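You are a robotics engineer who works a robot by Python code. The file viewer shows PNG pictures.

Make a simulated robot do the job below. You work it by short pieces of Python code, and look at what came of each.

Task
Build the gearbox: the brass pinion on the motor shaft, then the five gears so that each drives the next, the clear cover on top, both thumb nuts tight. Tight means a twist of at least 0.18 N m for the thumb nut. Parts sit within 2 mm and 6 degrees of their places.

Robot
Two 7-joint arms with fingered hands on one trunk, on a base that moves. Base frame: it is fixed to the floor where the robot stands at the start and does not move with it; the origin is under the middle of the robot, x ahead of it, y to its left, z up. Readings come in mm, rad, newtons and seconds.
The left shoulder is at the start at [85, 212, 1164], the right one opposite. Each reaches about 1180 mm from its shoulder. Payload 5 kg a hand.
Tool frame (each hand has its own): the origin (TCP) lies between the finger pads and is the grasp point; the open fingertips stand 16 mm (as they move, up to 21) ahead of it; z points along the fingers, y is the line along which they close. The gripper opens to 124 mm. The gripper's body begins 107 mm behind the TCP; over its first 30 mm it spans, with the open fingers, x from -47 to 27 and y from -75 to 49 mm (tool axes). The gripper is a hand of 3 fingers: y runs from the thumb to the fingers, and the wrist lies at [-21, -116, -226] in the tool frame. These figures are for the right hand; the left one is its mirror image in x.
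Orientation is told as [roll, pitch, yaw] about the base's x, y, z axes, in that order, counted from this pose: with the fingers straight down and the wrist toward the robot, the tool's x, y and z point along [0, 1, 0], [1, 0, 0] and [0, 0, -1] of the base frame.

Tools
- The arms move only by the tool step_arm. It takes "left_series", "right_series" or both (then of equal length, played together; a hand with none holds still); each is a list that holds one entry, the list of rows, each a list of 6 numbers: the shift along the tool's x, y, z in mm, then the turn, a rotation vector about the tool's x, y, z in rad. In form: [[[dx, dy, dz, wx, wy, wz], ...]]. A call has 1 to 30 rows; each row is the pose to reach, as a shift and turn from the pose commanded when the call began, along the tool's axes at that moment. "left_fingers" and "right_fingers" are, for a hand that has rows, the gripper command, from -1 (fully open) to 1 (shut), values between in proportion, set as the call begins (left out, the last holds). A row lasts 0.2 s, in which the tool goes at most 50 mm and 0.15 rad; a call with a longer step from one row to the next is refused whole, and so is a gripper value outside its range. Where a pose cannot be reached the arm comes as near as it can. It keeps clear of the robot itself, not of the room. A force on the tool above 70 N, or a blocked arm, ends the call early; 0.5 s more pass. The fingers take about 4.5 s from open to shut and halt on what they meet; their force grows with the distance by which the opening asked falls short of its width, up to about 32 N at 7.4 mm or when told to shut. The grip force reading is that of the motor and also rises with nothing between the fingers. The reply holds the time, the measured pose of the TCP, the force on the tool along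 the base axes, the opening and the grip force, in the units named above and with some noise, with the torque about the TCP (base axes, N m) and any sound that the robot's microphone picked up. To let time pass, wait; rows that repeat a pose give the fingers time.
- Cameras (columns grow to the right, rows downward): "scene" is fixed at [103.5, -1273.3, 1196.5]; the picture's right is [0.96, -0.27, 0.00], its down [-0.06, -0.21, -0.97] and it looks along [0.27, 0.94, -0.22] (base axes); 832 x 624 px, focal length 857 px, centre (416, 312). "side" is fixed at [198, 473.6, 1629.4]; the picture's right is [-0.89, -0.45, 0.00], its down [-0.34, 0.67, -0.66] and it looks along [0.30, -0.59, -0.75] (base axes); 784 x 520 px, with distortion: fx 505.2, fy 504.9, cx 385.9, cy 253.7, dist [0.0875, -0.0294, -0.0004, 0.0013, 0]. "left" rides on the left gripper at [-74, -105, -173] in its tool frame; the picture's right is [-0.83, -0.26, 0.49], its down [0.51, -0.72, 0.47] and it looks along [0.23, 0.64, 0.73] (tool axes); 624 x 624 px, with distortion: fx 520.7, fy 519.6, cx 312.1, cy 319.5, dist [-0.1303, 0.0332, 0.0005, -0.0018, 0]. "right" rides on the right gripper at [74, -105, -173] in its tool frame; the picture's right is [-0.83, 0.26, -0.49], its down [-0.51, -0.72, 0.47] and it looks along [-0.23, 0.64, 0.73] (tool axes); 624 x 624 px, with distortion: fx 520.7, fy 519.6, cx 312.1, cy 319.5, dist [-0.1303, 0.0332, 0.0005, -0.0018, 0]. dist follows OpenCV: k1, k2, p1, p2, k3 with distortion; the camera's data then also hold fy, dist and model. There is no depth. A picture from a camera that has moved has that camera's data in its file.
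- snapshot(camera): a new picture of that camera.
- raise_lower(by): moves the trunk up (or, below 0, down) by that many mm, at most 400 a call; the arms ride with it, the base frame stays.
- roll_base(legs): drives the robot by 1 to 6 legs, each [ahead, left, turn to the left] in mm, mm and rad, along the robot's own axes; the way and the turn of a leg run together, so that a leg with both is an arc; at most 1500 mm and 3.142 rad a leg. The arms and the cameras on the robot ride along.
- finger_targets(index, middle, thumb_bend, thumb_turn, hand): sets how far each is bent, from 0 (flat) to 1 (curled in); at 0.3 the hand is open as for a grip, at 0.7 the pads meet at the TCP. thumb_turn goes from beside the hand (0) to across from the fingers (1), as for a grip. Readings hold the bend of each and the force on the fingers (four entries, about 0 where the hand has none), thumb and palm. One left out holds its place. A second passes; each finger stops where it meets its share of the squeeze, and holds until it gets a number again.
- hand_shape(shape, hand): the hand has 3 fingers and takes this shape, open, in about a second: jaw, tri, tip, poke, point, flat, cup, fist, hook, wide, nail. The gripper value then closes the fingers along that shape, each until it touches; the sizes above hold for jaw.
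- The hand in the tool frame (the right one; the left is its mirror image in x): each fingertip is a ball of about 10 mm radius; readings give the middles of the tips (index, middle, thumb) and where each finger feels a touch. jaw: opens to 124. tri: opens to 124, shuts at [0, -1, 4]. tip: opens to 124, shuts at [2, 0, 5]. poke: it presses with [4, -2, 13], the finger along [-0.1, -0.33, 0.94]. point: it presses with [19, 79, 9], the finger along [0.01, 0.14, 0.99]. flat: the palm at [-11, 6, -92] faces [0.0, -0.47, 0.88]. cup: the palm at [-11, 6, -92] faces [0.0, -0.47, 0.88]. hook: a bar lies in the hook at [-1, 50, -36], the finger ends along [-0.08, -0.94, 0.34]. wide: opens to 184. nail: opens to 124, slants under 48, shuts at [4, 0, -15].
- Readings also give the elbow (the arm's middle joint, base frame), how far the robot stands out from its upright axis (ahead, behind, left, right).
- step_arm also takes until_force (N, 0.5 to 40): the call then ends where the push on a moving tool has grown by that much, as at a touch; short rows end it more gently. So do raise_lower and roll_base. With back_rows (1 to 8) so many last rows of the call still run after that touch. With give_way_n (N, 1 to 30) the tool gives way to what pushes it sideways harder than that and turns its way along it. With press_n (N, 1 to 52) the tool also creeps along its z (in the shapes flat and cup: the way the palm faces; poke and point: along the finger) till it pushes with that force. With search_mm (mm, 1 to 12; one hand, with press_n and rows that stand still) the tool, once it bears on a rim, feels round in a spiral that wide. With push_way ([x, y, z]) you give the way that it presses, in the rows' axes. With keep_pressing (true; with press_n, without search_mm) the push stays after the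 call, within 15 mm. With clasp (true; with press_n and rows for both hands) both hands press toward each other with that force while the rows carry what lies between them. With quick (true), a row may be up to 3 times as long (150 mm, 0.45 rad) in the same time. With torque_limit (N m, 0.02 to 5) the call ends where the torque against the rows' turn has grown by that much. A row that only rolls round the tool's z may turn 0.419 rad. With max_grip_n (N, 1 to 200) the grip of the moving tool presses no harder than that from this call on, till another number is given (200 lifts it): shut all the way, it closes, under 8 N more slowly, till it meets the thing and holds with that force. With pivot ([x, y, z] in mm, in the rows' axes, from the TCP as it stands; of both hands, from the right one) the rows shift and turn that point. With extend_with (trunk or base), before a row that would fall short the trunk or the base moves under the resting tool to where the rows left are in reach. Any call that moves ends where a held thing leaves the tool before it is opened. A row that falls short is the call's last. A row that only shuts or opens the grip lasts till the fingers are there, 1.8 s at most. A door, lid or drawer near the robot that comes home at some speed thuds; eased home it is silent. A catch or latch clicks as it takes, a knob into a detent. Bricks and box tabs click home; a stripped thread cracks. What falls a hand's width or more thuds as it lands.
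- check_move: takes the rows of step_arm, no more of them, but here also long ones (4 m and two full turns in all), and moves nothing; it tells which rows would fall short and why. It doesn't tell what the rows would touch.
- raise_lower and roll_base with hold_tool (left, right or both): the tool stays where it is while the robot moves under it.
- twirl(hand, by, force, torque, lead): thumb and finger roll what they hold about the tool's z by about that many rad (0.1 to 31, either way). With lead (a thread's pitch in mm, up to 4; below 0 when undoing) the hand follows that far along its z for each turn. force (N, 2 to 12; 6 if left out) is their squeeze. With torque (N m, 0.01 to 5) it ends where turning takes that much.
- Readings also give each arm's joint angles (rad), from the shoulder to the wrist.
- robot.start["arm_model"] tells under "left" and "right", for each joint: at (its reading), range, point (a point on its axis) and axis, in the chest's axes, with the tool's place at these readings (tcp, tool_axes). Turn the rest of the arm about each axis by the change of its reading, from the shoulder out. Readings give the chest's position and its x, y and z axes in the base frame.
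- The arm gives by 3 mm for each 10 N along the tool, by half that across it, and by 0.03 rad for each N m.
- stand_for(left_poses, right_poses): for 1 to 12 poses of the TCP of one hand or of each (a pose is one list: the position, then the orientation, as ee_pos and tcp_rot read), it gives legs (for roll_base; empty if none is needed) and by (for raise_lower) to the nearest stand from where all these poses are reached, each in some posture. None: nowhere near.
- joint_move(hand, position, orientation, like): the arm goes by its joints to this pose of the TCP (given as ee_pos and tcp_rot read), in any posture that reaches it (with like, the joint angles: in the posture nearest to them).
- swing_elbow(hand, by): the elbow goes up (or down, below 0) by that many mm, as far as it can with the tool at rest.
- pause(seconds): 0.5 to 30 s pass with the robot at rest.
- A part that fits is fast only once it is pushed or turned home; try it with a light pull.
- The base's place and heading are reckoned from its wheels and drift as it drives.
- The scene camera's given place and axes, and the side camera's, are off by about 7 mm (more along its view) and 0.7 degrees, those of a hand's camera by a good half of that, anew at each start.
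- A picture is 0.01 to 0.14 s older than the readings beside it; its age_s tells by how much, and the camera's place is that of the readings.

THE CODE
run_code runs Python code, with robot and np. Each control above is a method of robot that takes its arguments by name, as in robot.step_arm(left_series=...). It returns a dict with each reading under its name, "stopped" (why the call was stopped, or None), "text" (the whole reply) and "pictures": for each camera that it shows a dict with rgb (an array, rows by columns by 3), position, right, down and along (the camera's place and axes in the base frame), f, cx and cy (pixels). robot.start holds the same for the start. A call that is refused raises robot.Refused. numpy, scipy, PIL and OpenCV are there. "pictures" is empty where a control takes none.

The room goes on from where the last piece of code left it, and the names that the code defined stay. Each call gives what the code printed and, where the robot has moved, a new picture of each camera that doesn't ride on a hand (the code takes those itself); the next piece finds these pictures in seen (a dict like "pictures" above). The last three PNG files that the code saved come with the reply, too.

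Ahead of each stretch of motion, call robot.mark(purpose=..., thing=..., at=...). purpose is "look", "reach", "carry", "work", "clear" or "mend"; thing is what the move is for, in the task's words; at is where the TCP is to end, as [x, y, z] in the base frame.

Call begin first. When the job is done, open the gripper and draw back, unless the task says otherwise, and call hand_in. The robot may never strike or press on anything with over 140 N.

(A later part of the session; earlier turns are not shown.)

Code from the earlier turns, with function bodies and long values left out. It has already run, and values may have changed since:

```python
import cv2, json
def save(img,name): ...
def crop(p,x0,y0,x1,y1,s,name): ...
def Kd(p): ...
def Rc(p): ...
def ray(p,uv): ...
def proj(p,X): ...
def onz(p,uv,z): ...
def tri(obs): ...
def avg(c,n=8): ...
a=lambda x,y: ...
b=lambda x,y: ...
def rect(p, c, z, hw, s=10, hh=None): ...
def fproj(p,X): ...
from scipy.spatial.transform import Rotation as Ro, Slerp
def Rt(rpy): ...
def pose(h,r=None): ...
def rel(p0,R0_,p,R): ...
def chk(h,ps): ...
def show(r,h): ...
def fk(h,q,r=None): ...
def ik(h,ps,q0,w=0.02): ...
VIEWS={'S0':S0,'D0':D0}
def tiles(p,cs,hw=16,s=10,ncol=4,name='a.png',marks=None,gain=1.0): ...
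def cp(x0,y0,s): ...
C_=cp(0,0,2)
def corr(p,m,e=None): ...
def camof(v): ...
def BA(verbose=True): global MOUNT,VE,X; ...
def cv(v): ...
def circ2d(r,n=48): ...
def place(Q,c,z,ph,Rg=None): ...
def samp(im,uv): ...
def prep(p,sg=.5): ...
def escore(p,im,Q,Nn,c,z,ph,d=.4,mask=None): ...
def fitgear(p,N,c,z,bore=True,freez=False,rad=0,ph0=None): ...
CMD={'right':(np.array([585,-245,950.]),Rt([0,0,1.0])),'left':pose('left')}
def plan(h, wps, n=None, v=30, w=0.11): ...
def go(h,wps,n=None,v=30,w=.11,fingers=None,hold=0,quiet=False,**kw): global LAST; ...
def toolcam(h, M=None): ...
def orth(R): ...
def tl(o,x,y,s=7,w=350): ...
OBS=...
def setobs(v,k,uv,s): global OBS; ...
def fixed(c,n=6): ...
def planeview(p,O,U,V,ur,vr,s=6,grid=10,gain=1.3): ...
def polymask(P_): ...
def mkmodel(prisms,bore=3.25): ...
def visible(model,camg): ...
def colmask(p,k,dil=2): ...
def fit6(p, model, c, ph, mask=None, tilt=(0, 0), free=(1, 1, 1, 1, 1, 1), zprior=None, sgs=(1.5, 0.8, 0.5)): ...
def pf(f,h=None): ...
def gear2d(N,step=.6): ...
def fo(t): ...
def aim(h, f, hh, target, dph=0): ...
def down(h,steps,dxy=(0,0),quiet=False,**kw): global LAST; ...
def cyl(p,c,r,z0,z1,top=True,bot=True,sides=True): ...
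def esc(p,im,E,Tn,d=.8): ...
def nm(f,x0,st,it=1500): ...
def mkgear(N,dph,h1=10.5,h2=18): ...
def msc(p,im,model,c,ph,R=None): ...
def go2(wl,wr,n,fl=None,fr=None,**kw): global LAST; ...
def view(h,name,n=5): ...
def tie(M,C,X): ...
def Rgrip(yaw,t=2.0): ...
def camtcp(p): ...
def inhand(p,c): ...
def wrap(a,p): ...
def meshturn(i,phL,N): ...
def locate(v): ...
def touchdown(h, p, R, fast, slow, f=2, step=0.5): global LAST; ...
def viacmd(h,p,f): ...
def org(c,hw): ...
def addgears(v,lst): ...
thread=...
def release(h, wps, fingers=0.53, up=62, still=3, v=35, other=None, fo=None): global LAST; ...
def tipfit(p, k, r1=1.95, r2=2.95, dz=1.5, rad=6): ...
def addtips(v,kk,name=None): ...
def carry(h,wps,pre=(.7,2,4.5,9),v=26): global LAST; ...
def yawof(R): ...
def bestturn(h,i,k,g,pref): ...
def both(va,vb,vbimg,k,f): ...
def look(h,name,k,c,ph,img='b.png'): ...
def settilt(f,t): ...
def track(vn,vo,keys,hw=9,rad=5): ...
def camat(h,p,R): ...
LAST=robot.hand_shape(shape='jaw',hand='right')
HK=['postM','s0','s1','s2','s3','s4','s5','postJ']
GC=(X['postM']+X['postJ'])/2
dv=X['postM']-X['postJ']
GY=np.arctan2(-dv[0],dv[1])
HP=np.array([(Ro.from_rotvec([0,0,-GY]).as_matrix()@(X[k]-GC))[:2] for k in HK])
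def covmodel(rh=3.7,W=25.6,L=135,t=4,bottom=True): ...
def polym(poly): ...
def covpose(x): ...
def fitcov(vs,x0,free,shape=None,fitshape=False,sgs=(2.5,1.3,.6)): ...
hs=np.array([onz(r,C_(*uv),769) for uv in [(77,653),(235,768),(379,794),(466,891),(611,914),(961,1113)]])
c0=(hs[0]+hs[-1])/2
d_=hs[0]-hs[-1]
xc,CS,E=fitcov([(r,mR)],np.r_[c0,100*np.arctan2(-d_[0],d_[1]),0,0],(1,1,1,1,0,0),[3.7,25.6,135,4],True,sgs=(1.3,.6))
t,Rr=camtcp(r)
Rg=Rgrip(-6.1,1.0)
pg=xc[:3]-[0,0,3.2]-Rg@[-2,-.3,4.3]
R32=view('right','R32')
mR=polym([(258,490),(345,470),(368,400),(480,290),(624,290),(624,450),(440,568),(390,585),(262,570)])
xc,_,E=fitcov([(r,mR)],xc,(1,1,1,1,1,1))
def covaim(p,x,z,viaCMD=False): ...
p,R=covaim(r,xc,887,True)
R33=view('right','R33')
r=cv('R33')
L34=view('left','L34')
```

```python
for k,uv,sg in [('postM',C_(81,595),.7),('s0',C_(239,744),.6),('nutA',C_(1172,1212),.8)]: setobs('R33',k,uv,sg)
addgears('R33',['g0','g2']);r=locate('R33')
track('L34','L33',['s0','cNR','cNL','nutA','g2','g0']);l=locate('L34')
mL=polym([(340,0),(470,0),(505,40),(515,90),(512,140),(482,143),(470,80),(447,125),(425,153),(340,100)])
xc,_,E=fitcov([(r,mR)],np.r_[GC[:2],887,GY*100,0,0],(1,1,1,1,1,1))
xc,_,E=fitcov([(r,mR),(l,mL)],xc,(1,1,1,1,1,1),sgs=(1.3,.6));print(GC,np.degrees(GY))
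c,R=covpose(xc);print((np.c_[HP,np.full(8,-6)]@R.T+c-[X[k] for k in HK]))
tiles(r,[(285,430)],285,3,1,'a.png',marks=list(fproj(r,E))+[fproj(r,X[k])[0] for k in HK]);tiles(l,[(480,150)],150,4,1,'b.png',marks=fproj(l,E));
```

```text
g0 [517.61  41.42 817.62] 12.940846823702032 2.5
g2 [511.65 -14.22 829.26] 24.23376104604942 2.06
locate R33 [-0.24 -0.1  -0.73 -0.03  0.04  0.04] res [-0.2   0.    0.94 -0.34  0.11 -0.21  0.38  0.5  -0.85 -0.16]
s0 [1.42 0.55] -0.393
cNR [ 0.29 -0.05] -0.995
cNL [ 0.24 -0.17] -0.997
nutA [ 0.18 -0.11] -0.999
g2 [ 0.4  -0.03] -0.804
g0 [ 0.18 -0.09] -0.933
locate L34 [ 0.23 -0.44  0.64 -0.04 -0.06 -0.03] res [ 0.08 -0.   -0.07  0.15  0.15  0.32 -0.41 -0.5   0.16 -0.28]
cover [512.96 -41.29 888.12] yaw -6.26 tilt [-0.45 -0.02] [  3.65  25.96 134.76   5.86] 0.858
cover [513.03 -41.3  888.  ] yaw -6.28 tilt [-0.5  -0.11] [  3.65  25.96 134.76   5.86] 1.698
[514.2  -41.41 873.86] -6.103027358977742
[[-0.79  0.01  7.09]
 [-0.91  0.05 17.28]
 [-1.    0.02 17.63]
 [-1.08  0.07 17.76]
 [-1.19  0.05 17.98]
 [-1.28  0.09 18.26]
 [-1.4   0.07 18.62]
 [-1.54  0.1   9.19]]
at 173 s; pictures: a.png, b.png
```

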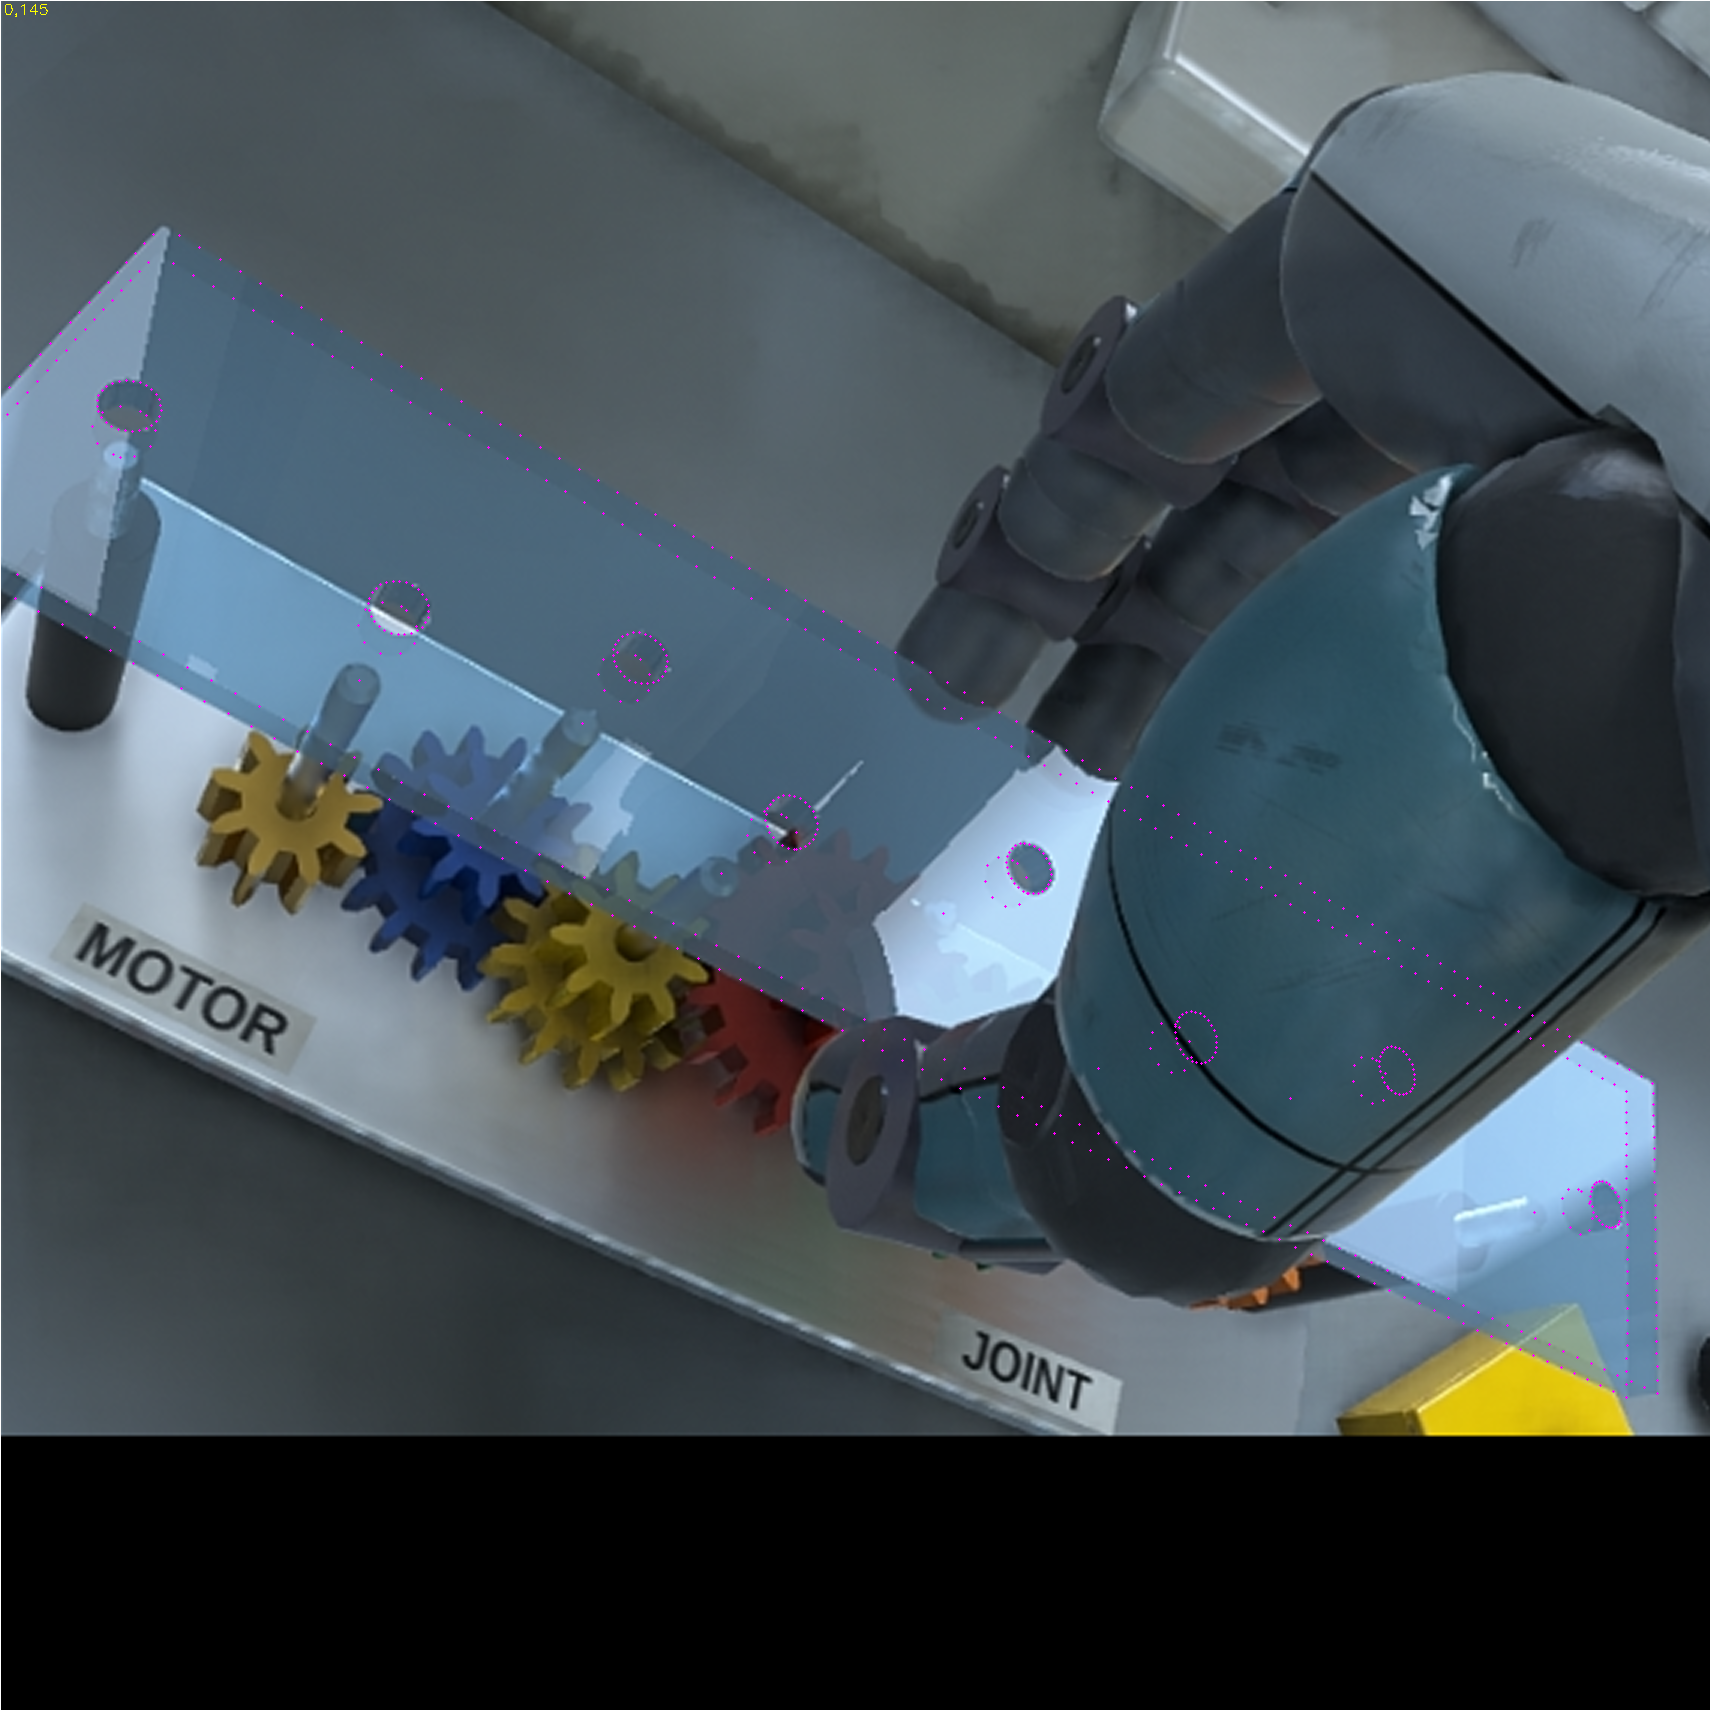

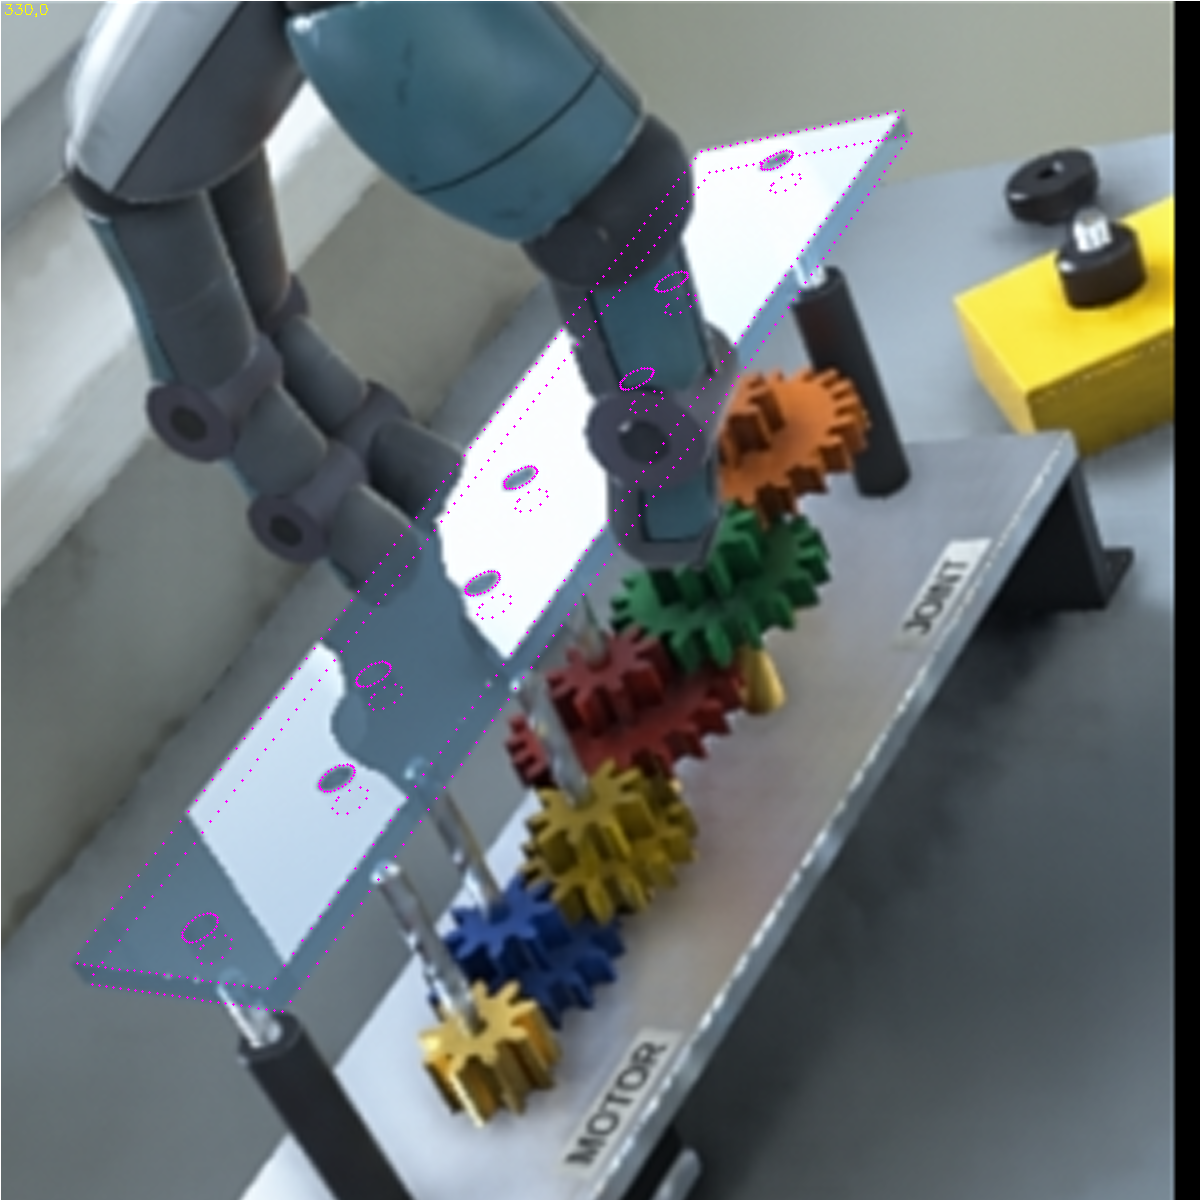

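```python
p,R=covaim(r,xc,882.5)
st=[1.2,1,1,1,1,1.5,2,2,1.2,1,1,1,1,1,1,.7,.6,.5];print(sum(st))
thread('right',p,R,3,st,F=3)
R34=view('right','R34');r=cv('R34');L35=view('left','L35');crop(R34,0,150,624,624,2,'a.png');crop(L35,340,0,624,320,4,'c.png')
track('L35','L33',['cNR','cNL','nutA']);l=locate('L35');addgears('R34',['g0']);r=locate('R34')
xc,_,E=fitcov([(r,mR),(l,None)],np.r_[GC[:2],863,GY*100,0,0],(1,1,1,1,1,1))
```

```text
19.7
t 177.6 stop None | right [517.0, -40.4, 864.9] [0.006, -0.023, -0.109] F [-0.3, -0.7, 1.5] T [-0.01, 0.01, 0.03] gap 44.9 grip 16.3 tips [[9.5, 31.1, 4.7], [-15.5, 31.9, 4.5], [0.7, -34.6, 4.7]] ff [8.9, 5.8, 0.0, 0.0, 14.6, 0.1]
[[9.1, 24.4, 5.2], [-15.0, 24.5, 4.9], [1.3, -28.6, 3.3]] [516.5  -39.57 863.89]
cNR [0.2  0.11] -0.992
cNL [-0.03  0.07] -0.996
nutA [0.21 0.03] -0.997
locate L35 [ 0.16 -0.4   0.37 -0.07 -0.03  0.01] res [ 0.03 -0.15 -0.06 -0.24 -0.02  0.16]
g0 [516.69  41.33 817.62] 13.011532364850966 2.03
locate R34 [ 0.19 -0.07  0.09  0.   -0.01 -0.01] res [ 0.03 -0.04]
cover [514.51 -41.15 863.32] yaw -6.3 tilt [-0.1  -0.19] [  3.65  25.96 134.76   5.86] 1.767
at 178 s; pictures: scene, side, a.png, c.png
```

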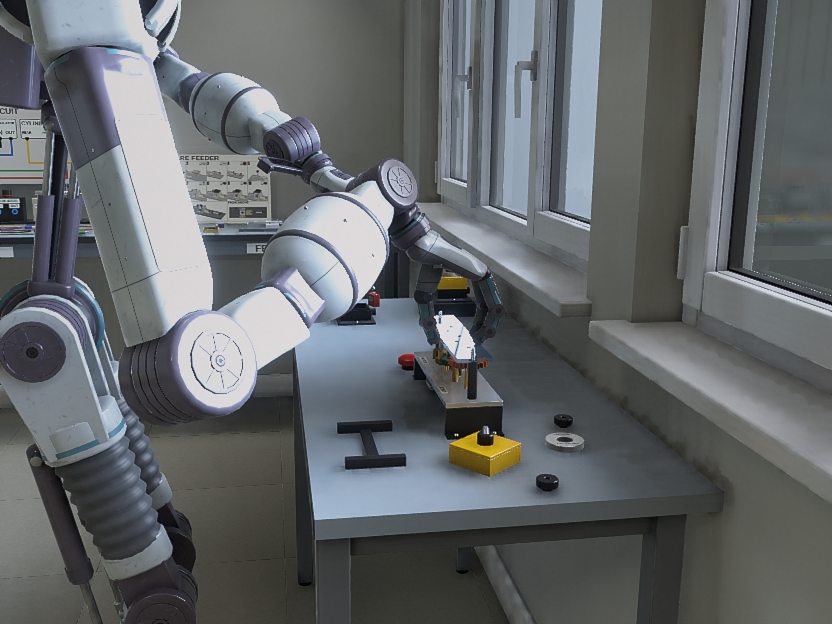

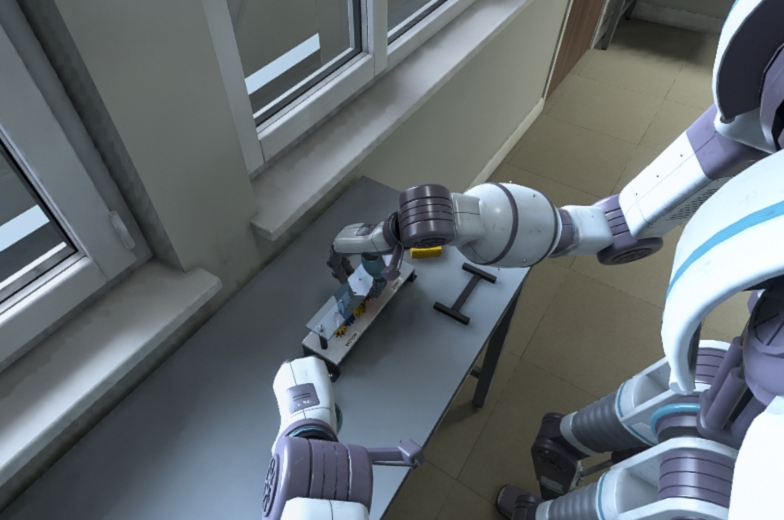

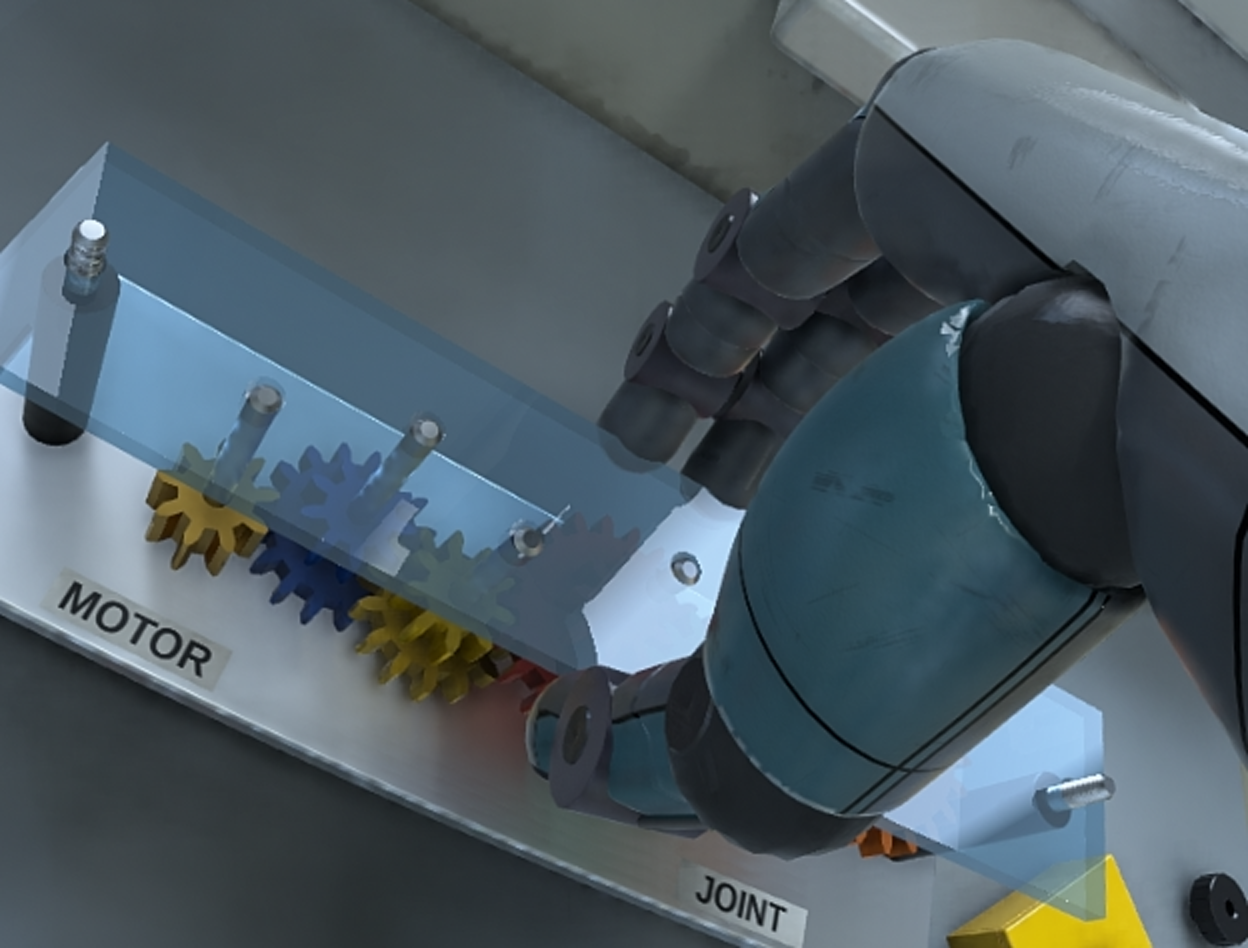

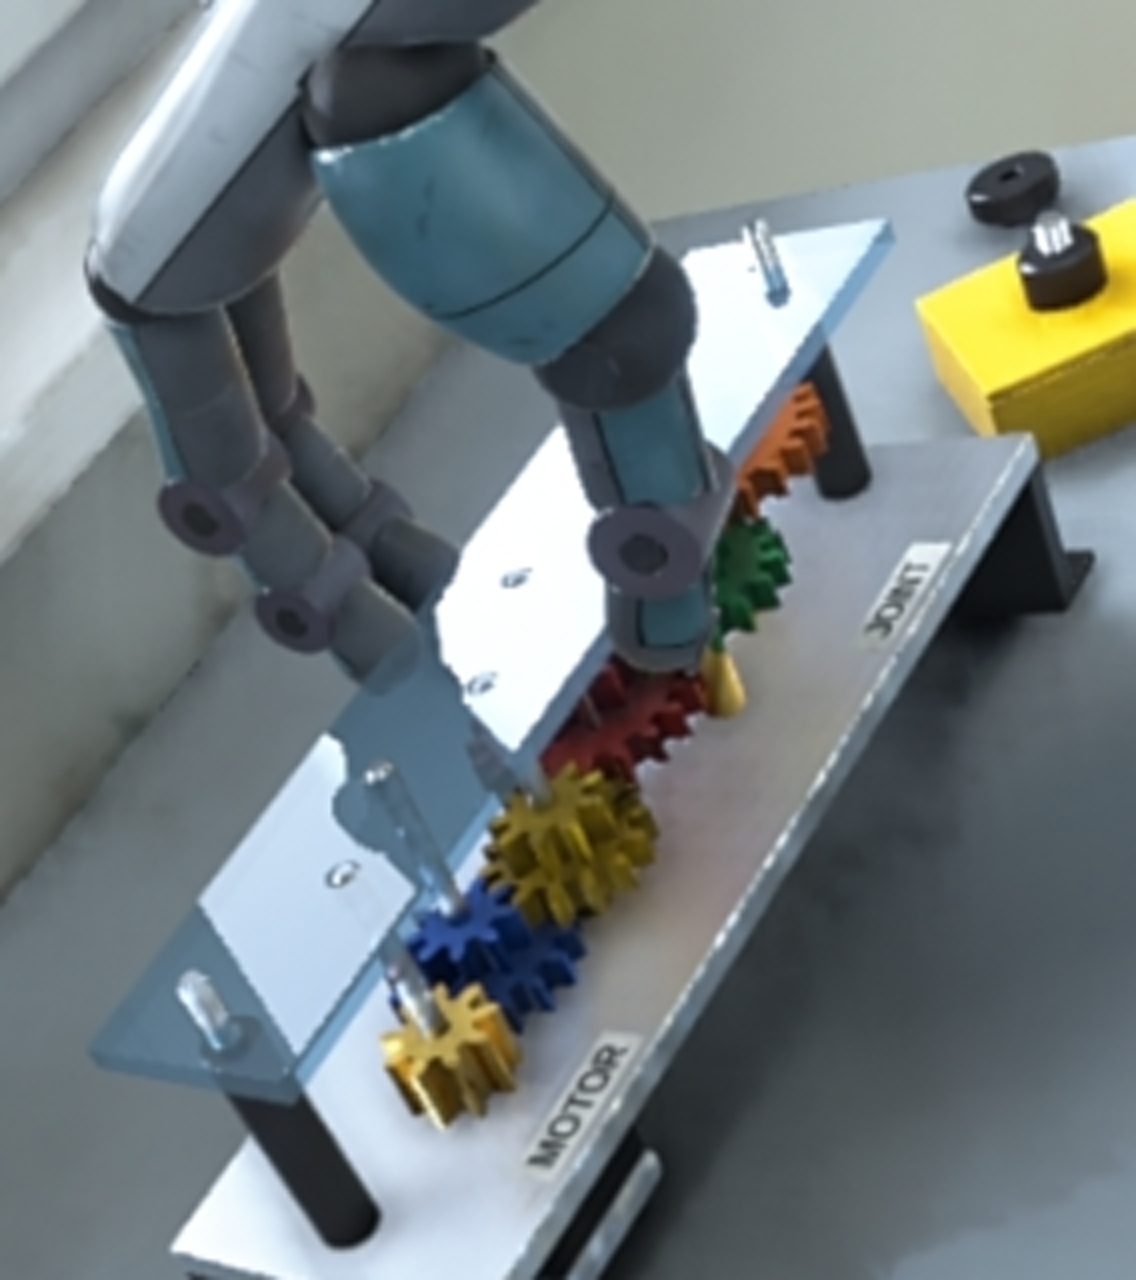

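```python
def nutedges(p,c,r,h,rb=3.1,R=None):
    e,t=cyl(p,c,r,c[2]-h,c[2],top=False)
    a_=np.arange(64)*2*np.pi/64;E=[e];T_=[t]
    for rr,s_ in((r,1),(rb,2)): E.append(np.c_[c[0]+rr*np.cos(a_),c[1]+rr*np.sin(a_),np.full(64,c[2])][::s_]);T_.append(np.c_[-np.sin(a_),np.cos(a_),np.zeros(64)][::s_])
    E=np.vstack(E);T_=np.vstack(T_)
    return (E,T_) if R is None else ((E-c)@R.T+c,T_@R.T)
vs=['R1','R5','R11','R19','L21','L27','L33'];x=np.r_[X['nutB'],13,9,3.1]
for sg in (1.2,.6):
    ims=[(cv(v),prep(VIEWS[v],sg)) for v in vs];x=nm(lambda x:-sum(esc(p,im,*nutedges(p,x[:3],*x[3:])).mean() for p,im in ims),x,.4).x
print(x);NB=x[:3].copy();NS=x[3:].copy()
save(np.hstack([tiles(cv(v),fproj(cv(v),NB-[0,0,5]),26,7,1,marks=fproj(cv(v),nutedges(cv(v),NB,*NS)[0]),gain=1.6) for v in ['R5','L21','L33','S0']]),'a.png')
s0=cv('S0');u=np.cross(X['nutA']-s0['position'],[0,0,1]);u/=np.linalg.norm(u)
p=cv('R32');u2=np.cross(X['postJ']-p['position'],[0,0,1]);u2/=np.linalg.norm(u2)
save(np.hstack([planeview(s0,X['nutA'],u,np.array([0,0,-1.]),(-20,20),(-10,25),s=18,grid=5,gain=1.6),planeview(p,X['postJ'],u2,np.array([0,0,-1.]),(-20,20),(-10,25),s=18,grid=5,gain=1)]),'b.png')
```

```text
[ 638.83 -180.07  764.26   13.72    8.43    3.18]
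at 178 s; pictures: a.png, b.png
```

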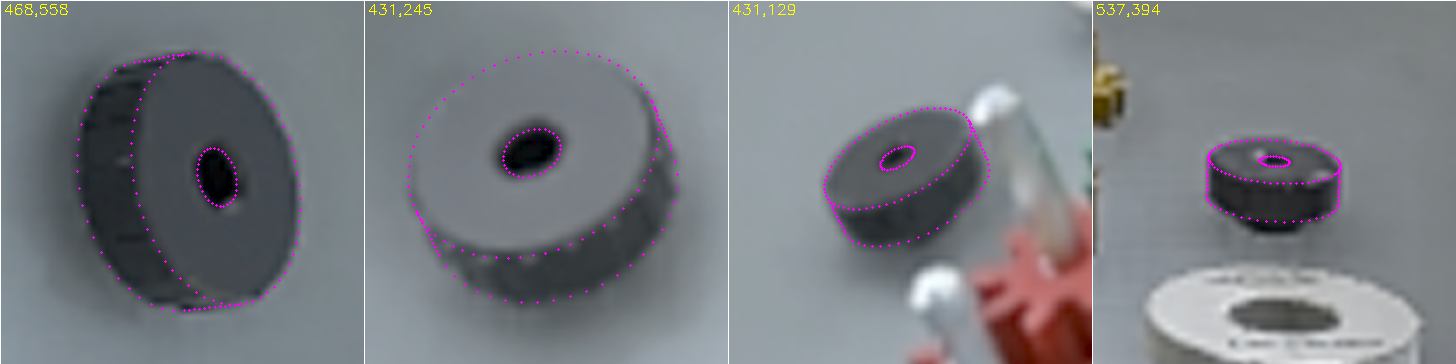

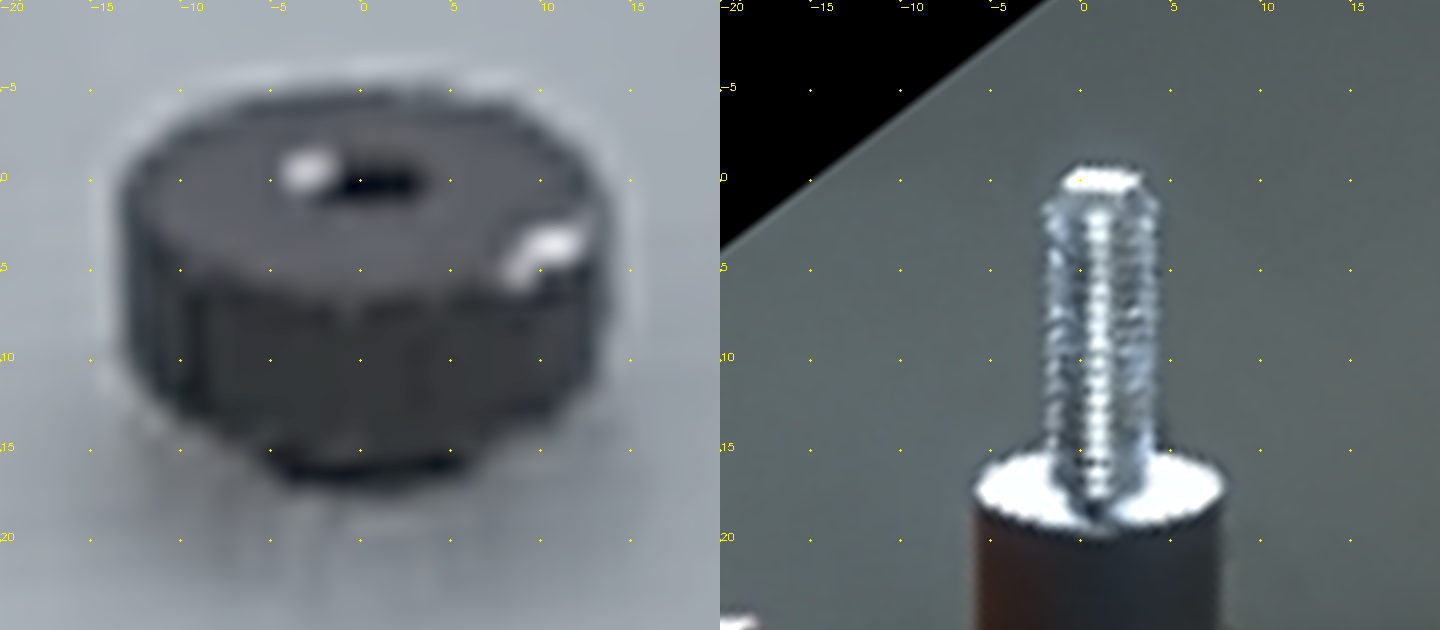

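```python
CMD['right']=(np.array([516.5,-39.9,864.6]),CMD['right'][1])
robot.mark(purpose='clear',thing='clear cover',at=[575,-110,905])
release('right',[((575,-110,905),Rgrip(12,1.5))],fingers=-0.12,up=30,v=22)
Rg=Rgrip(35,1.5);pg=NB-Rg@[1.0,-.7,2.1]
robot.mark(purpose='reach',thing='thumb nut',at=[float(x) for x in pg])
LAST=robot.hand_shape(shape='tip',hand='right')
go('right',[(pg+[-10,10,95],Rg),(pg+[0,0,14],Rg)],n=14,fingers=0.33)
def fitnut(vs,c,tilt=(0,0),free=(1,1,1,0,0),sgs=(2.5,1.3,.6)):
    x=np.r_[c,np.array(tilt)*12];fr=np.array(free,bool)
    for sg in sgs:
        dat=[]
        for p,m in vs:
            E,_=nutedges(p,x[:3],*NS);ij=np.clip(fproj(p,E).astype(int),0,623);dat.append((p,prep(p,sg),np.ones(len(E),bool) if m is None else m[ij[:,1],ij[:,0]]>0))
        def fo(y):
            z=x.copy();z[fr]=y;R=Ro.from_rotvec([z[3]/12,z[4]/12,0]).as_matrix()
            return -sum(esc(p,im,*nutedges(p,z[:3],*NS,R=R),d=max(.8,sg))[ok].mean() for p,im,ok in dat)
        x[fr]=nm(fo,x[fr],.4*sg).x
    R=Ro.from_rotvec([x[3]/12,x[4]/12,0]).as_matrix()
    return dict(c=x[:3],tilt=x[3:]/12,R=R,ph=0.,score=-fo(x[fr]),uv=fproj(vs[0][0],nutedges(vs[0][0],x[:3],*NS,R=R)[0]))
R35=view('right','R35');r=cv('R35');f=fitnut([(r,None)],NB,free=(1,1,0,0,0));pf(f);print(inhand(r,f['c']));f=fitnut([(r,None)],f['c']);pf(f);print(inhand(r,f['c']),camtcp(r)[0],CMD['right'][0])
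tiles(r,[(310,440)],80,6,1,'b.png',marks=f['uv'],gain=1.5);save(R35['rgb'],'a.png')
```

```text
t 181.5 stop None | right [575.0, -109.9, 903.2] [-0.002, -0.025, 0.207] F [0.1, 0.3, 0.6] T [-0.05, 0.0, 0.02] gap 70.0 grip 0.0 tips [[9.1, 43.6, 5.2], [-15.8, 44.7, 5.4], [1.7, -45.9, 4.4]] ff [0.0, 0.0, 0.1, 0.0, 0.0, 0.0]
rows 14  t 186.1 stop None | right [638.8, -180.8, 780.0] [0.001, -0.027, 0.608] F [0.1, 1.1, 0.1] T [0.01, -0.02, -0.02] gap 41.1 grip 0.2 tips [[0.8, 30.0, 4.3], [-12.0, -3.7, -56.3], [0.3, -32.3, 4.7]] ff [0.1, 0.0, 0.0, 0.0, 0.1, 0.0]
c [ 639.94 -180.06  764.26] ph 0.0 tilt deg [0. 0.] sc 1.66 
[ 0.53 -0.74 16.45]
c [ 640.1  -180.07  764.  ] ph 0.0 tilt deg [0. 0.] sc 1.66 
[ 0.43 -0.62 16.72] [ 640.45 -180.37  780.73] [ 639.94 -180.52  780.38]
at 186 s; pictures: scene, side, b.png, a.png
```

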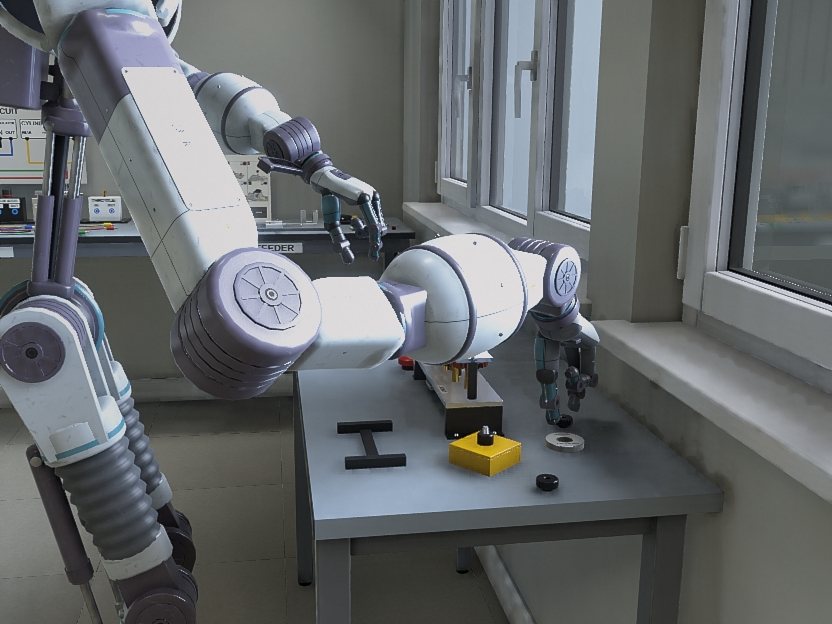

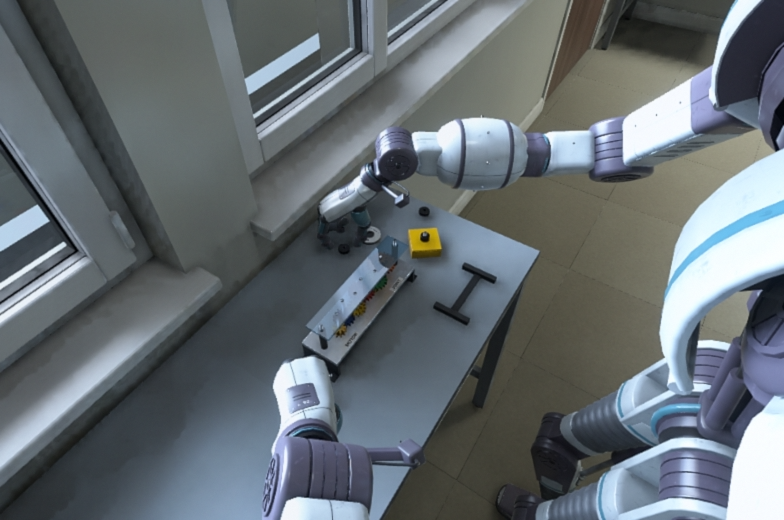

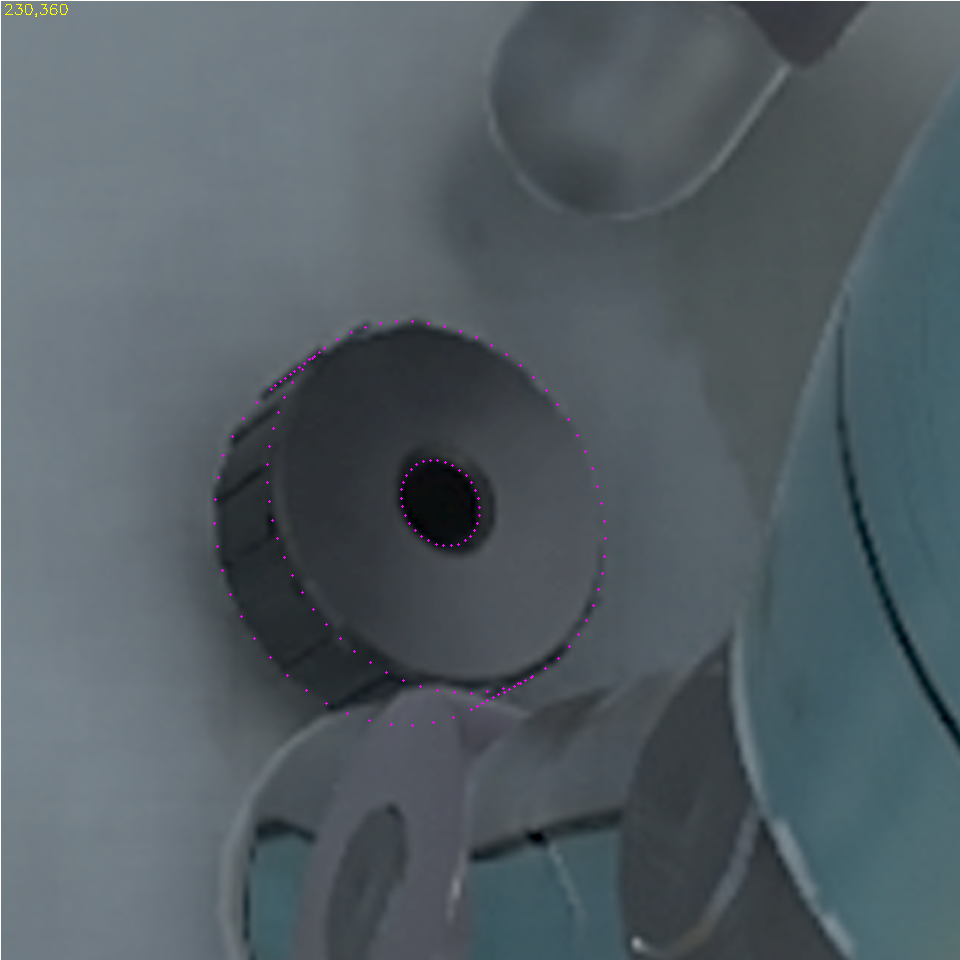

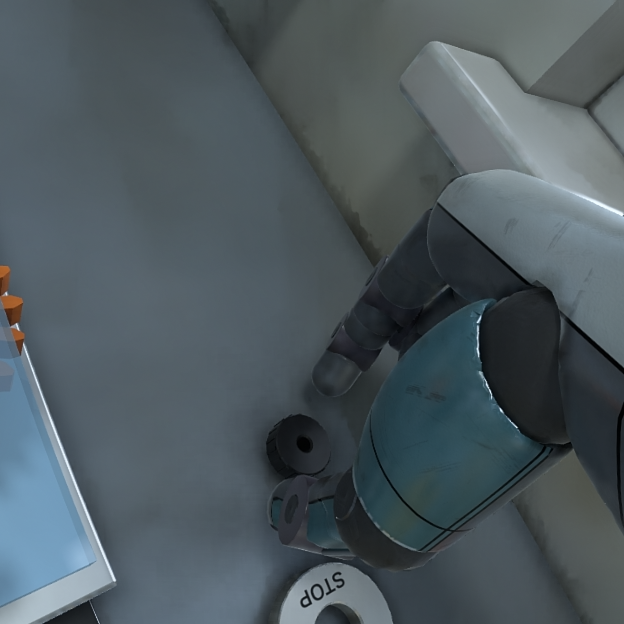

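```python
p0,R0_=CMD['right'];ih=inhand(r,f['c'])
go('right',[(p0+R0_@(ih-[.9,-.7,2.2]),R0_)],n=3,hold=1)
down('right',[0]*5,fingers=1,max_grip_n=10);print(LAST.get('right_touch'))
R36=view('right','R36');r=cv('R36');mN=polym([(270,475),(300,459),(350,460),(352,430),(400,330),(624,330),(624,624),(270,624)])
f=fitnut([(r,mN)],NB,free=(1,1,0,0,0));f=fitnut([(r,mN)],f['c'],free=(1,1,1,1,1),sgs=(1.3,.6));pf(f,13.9);print(inhand(r,f['c']))
tiles(r,[(310,440)],80,6,1,'b.png',marks=f['uv'],gain=1.5);
```

```text
rows 4  t 187.1 stop None | right [639.8, -179.5, 766.6] [0.001, -0.025, 0.607] F [-0.5, 1.6, 4.1] T [-0.08, 0.11, 0.04] gap 41.4 grip 0.1 tips [[0.8, 30.0, 4.3], [-12.0, -3.7, -56.3], [0.3, -32.3, 4.7]] ff [0.0, 0.0, 0.1, 0.0, 4.8, 0.1]
t 189.5 stop None | right [639.6, -179.7, 766.4] [0.001, -0.025, 0.607] F [-1.4, -0.8, 4.3] T [-0.04, 0.12, -0.02] gap 20.9 grip 9.8 tips [[2.1, 19.6, 5.5], [-12.6, -3.5, -70.2], [-0.3, -23.0, 3.9]] ff [8.5, 0.0, 0.0, 0.0, 12.4, 0.0]
 mean [-1.14, -0.64, 4.68] []
[[0.9, 12.1, 4.5], None, [3.2, -18.3, 7.5]]
c [ 637.83 -180.05  763.65] ph 0.0 tilt deg [2.62 1.04] sc 1.585 ('bottom', array([ 637.58, -179.41,  749.77]))
[-0.15 -0.69  4.15]
at 190 s; pictures: scene, side, b.png
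```

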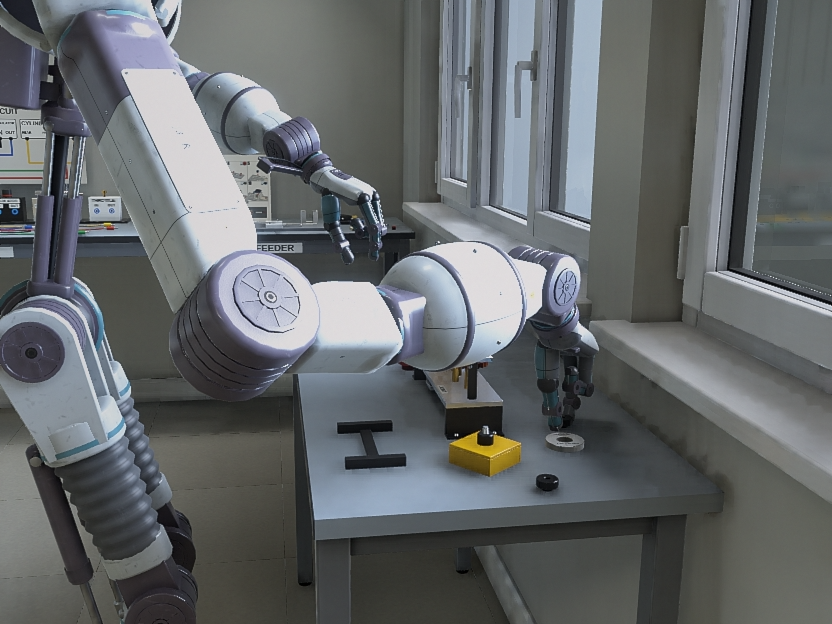

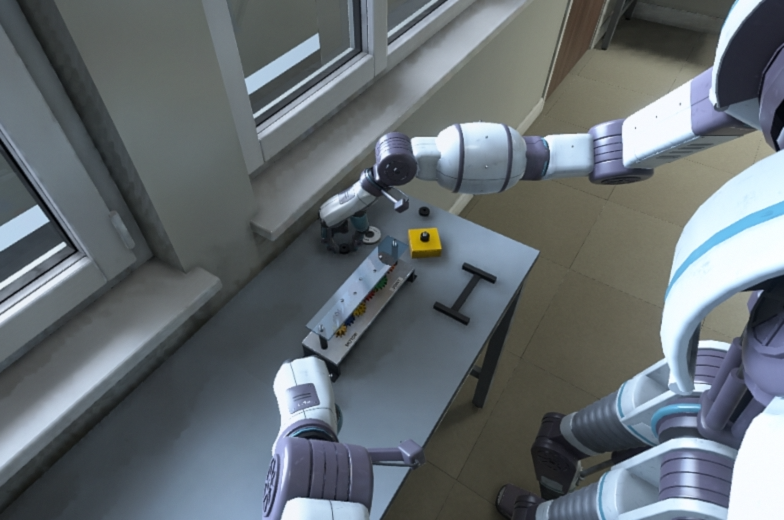

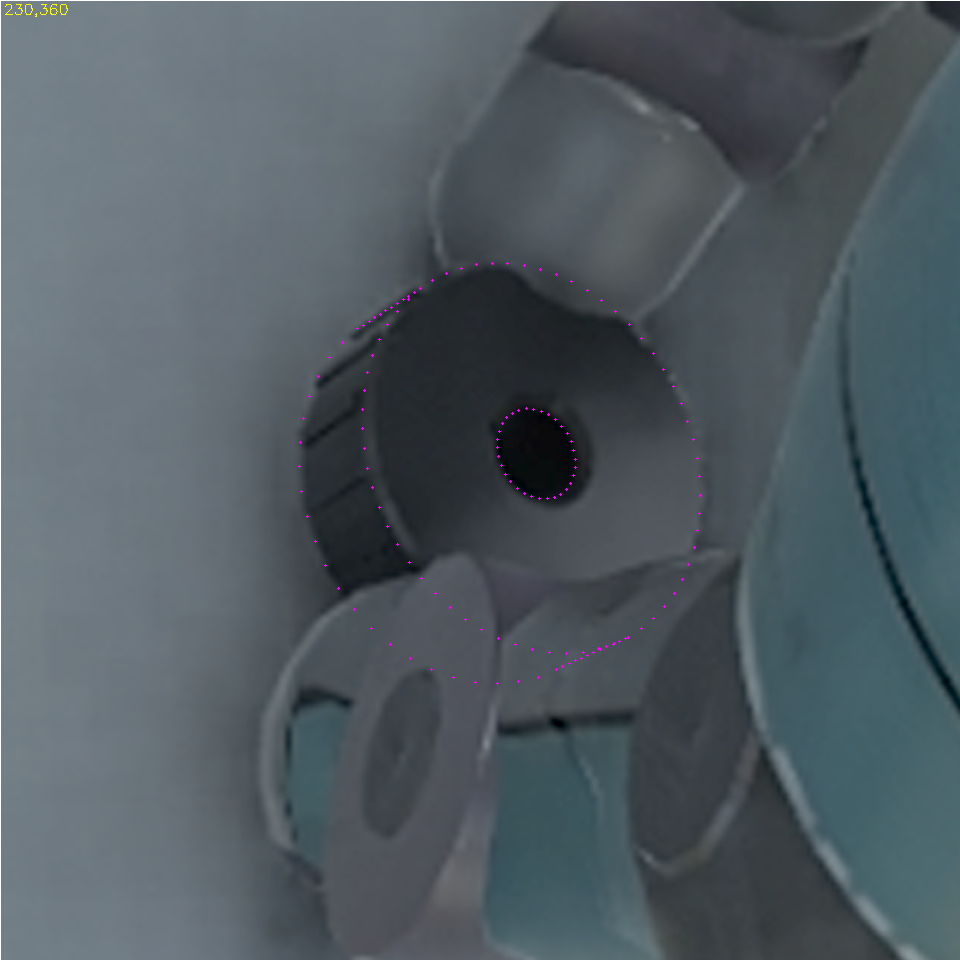

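```python
robot.mark(purpose='carry',thing='thumb nut',at=[528,81,890])
f0=fitnut([(r,mN)],f['c'],sgs=(1.3,.6));print(inhand(r,f0['c']))
down('right',[-1.2,-1,-2,-3,-4]);print(LAST.get('right_touch'))
R37=view('right','R37');r=cv('R37')
f=fitnut([(r,mN)],f['c']+[0,0,10],free=(1,1,0,0,0));f=fitnut([(r,mN)],f['c'],free=(1,1,1,1,1),sgs=(1.3,.6));pf(f,13.9);print(inhand(r,f['c']))
tiles(r,[(310,440)],80,6,1,'b.png',marks=f['uv'],gain=1.5);
```

```text
[-0.37  0.04  5.24]
t 190.9 stop None | right [639.4, -179.8, 775.9] [0.0, -0.029, 0.608] F [-0.2, 0.5, -0.1] T [0.02, -0.03, -0.02] gap 20.4 grip 9.9 tips [[2.1, 19.6, 5.5], [-12.6, -2.7, -70.6], [-0.3, -23.0, 3.9]] ff [9.0, 0.0, 0.0, 0.0, 9.0, 0.1]
 mean None []
[[0.7, 12.0, 4.8], None, [1.0, -13.5, 3.9]]
c [ 640.18 -180.72  773.55] ph 0.0 tilt deg [2.24 0.91] sc 1.575 ('bottom', array([ 639.96, -180.17,  759.67]))
[-0.12 -0.37  4.26]
at 191 s; pictures: scene, side, b.png
```

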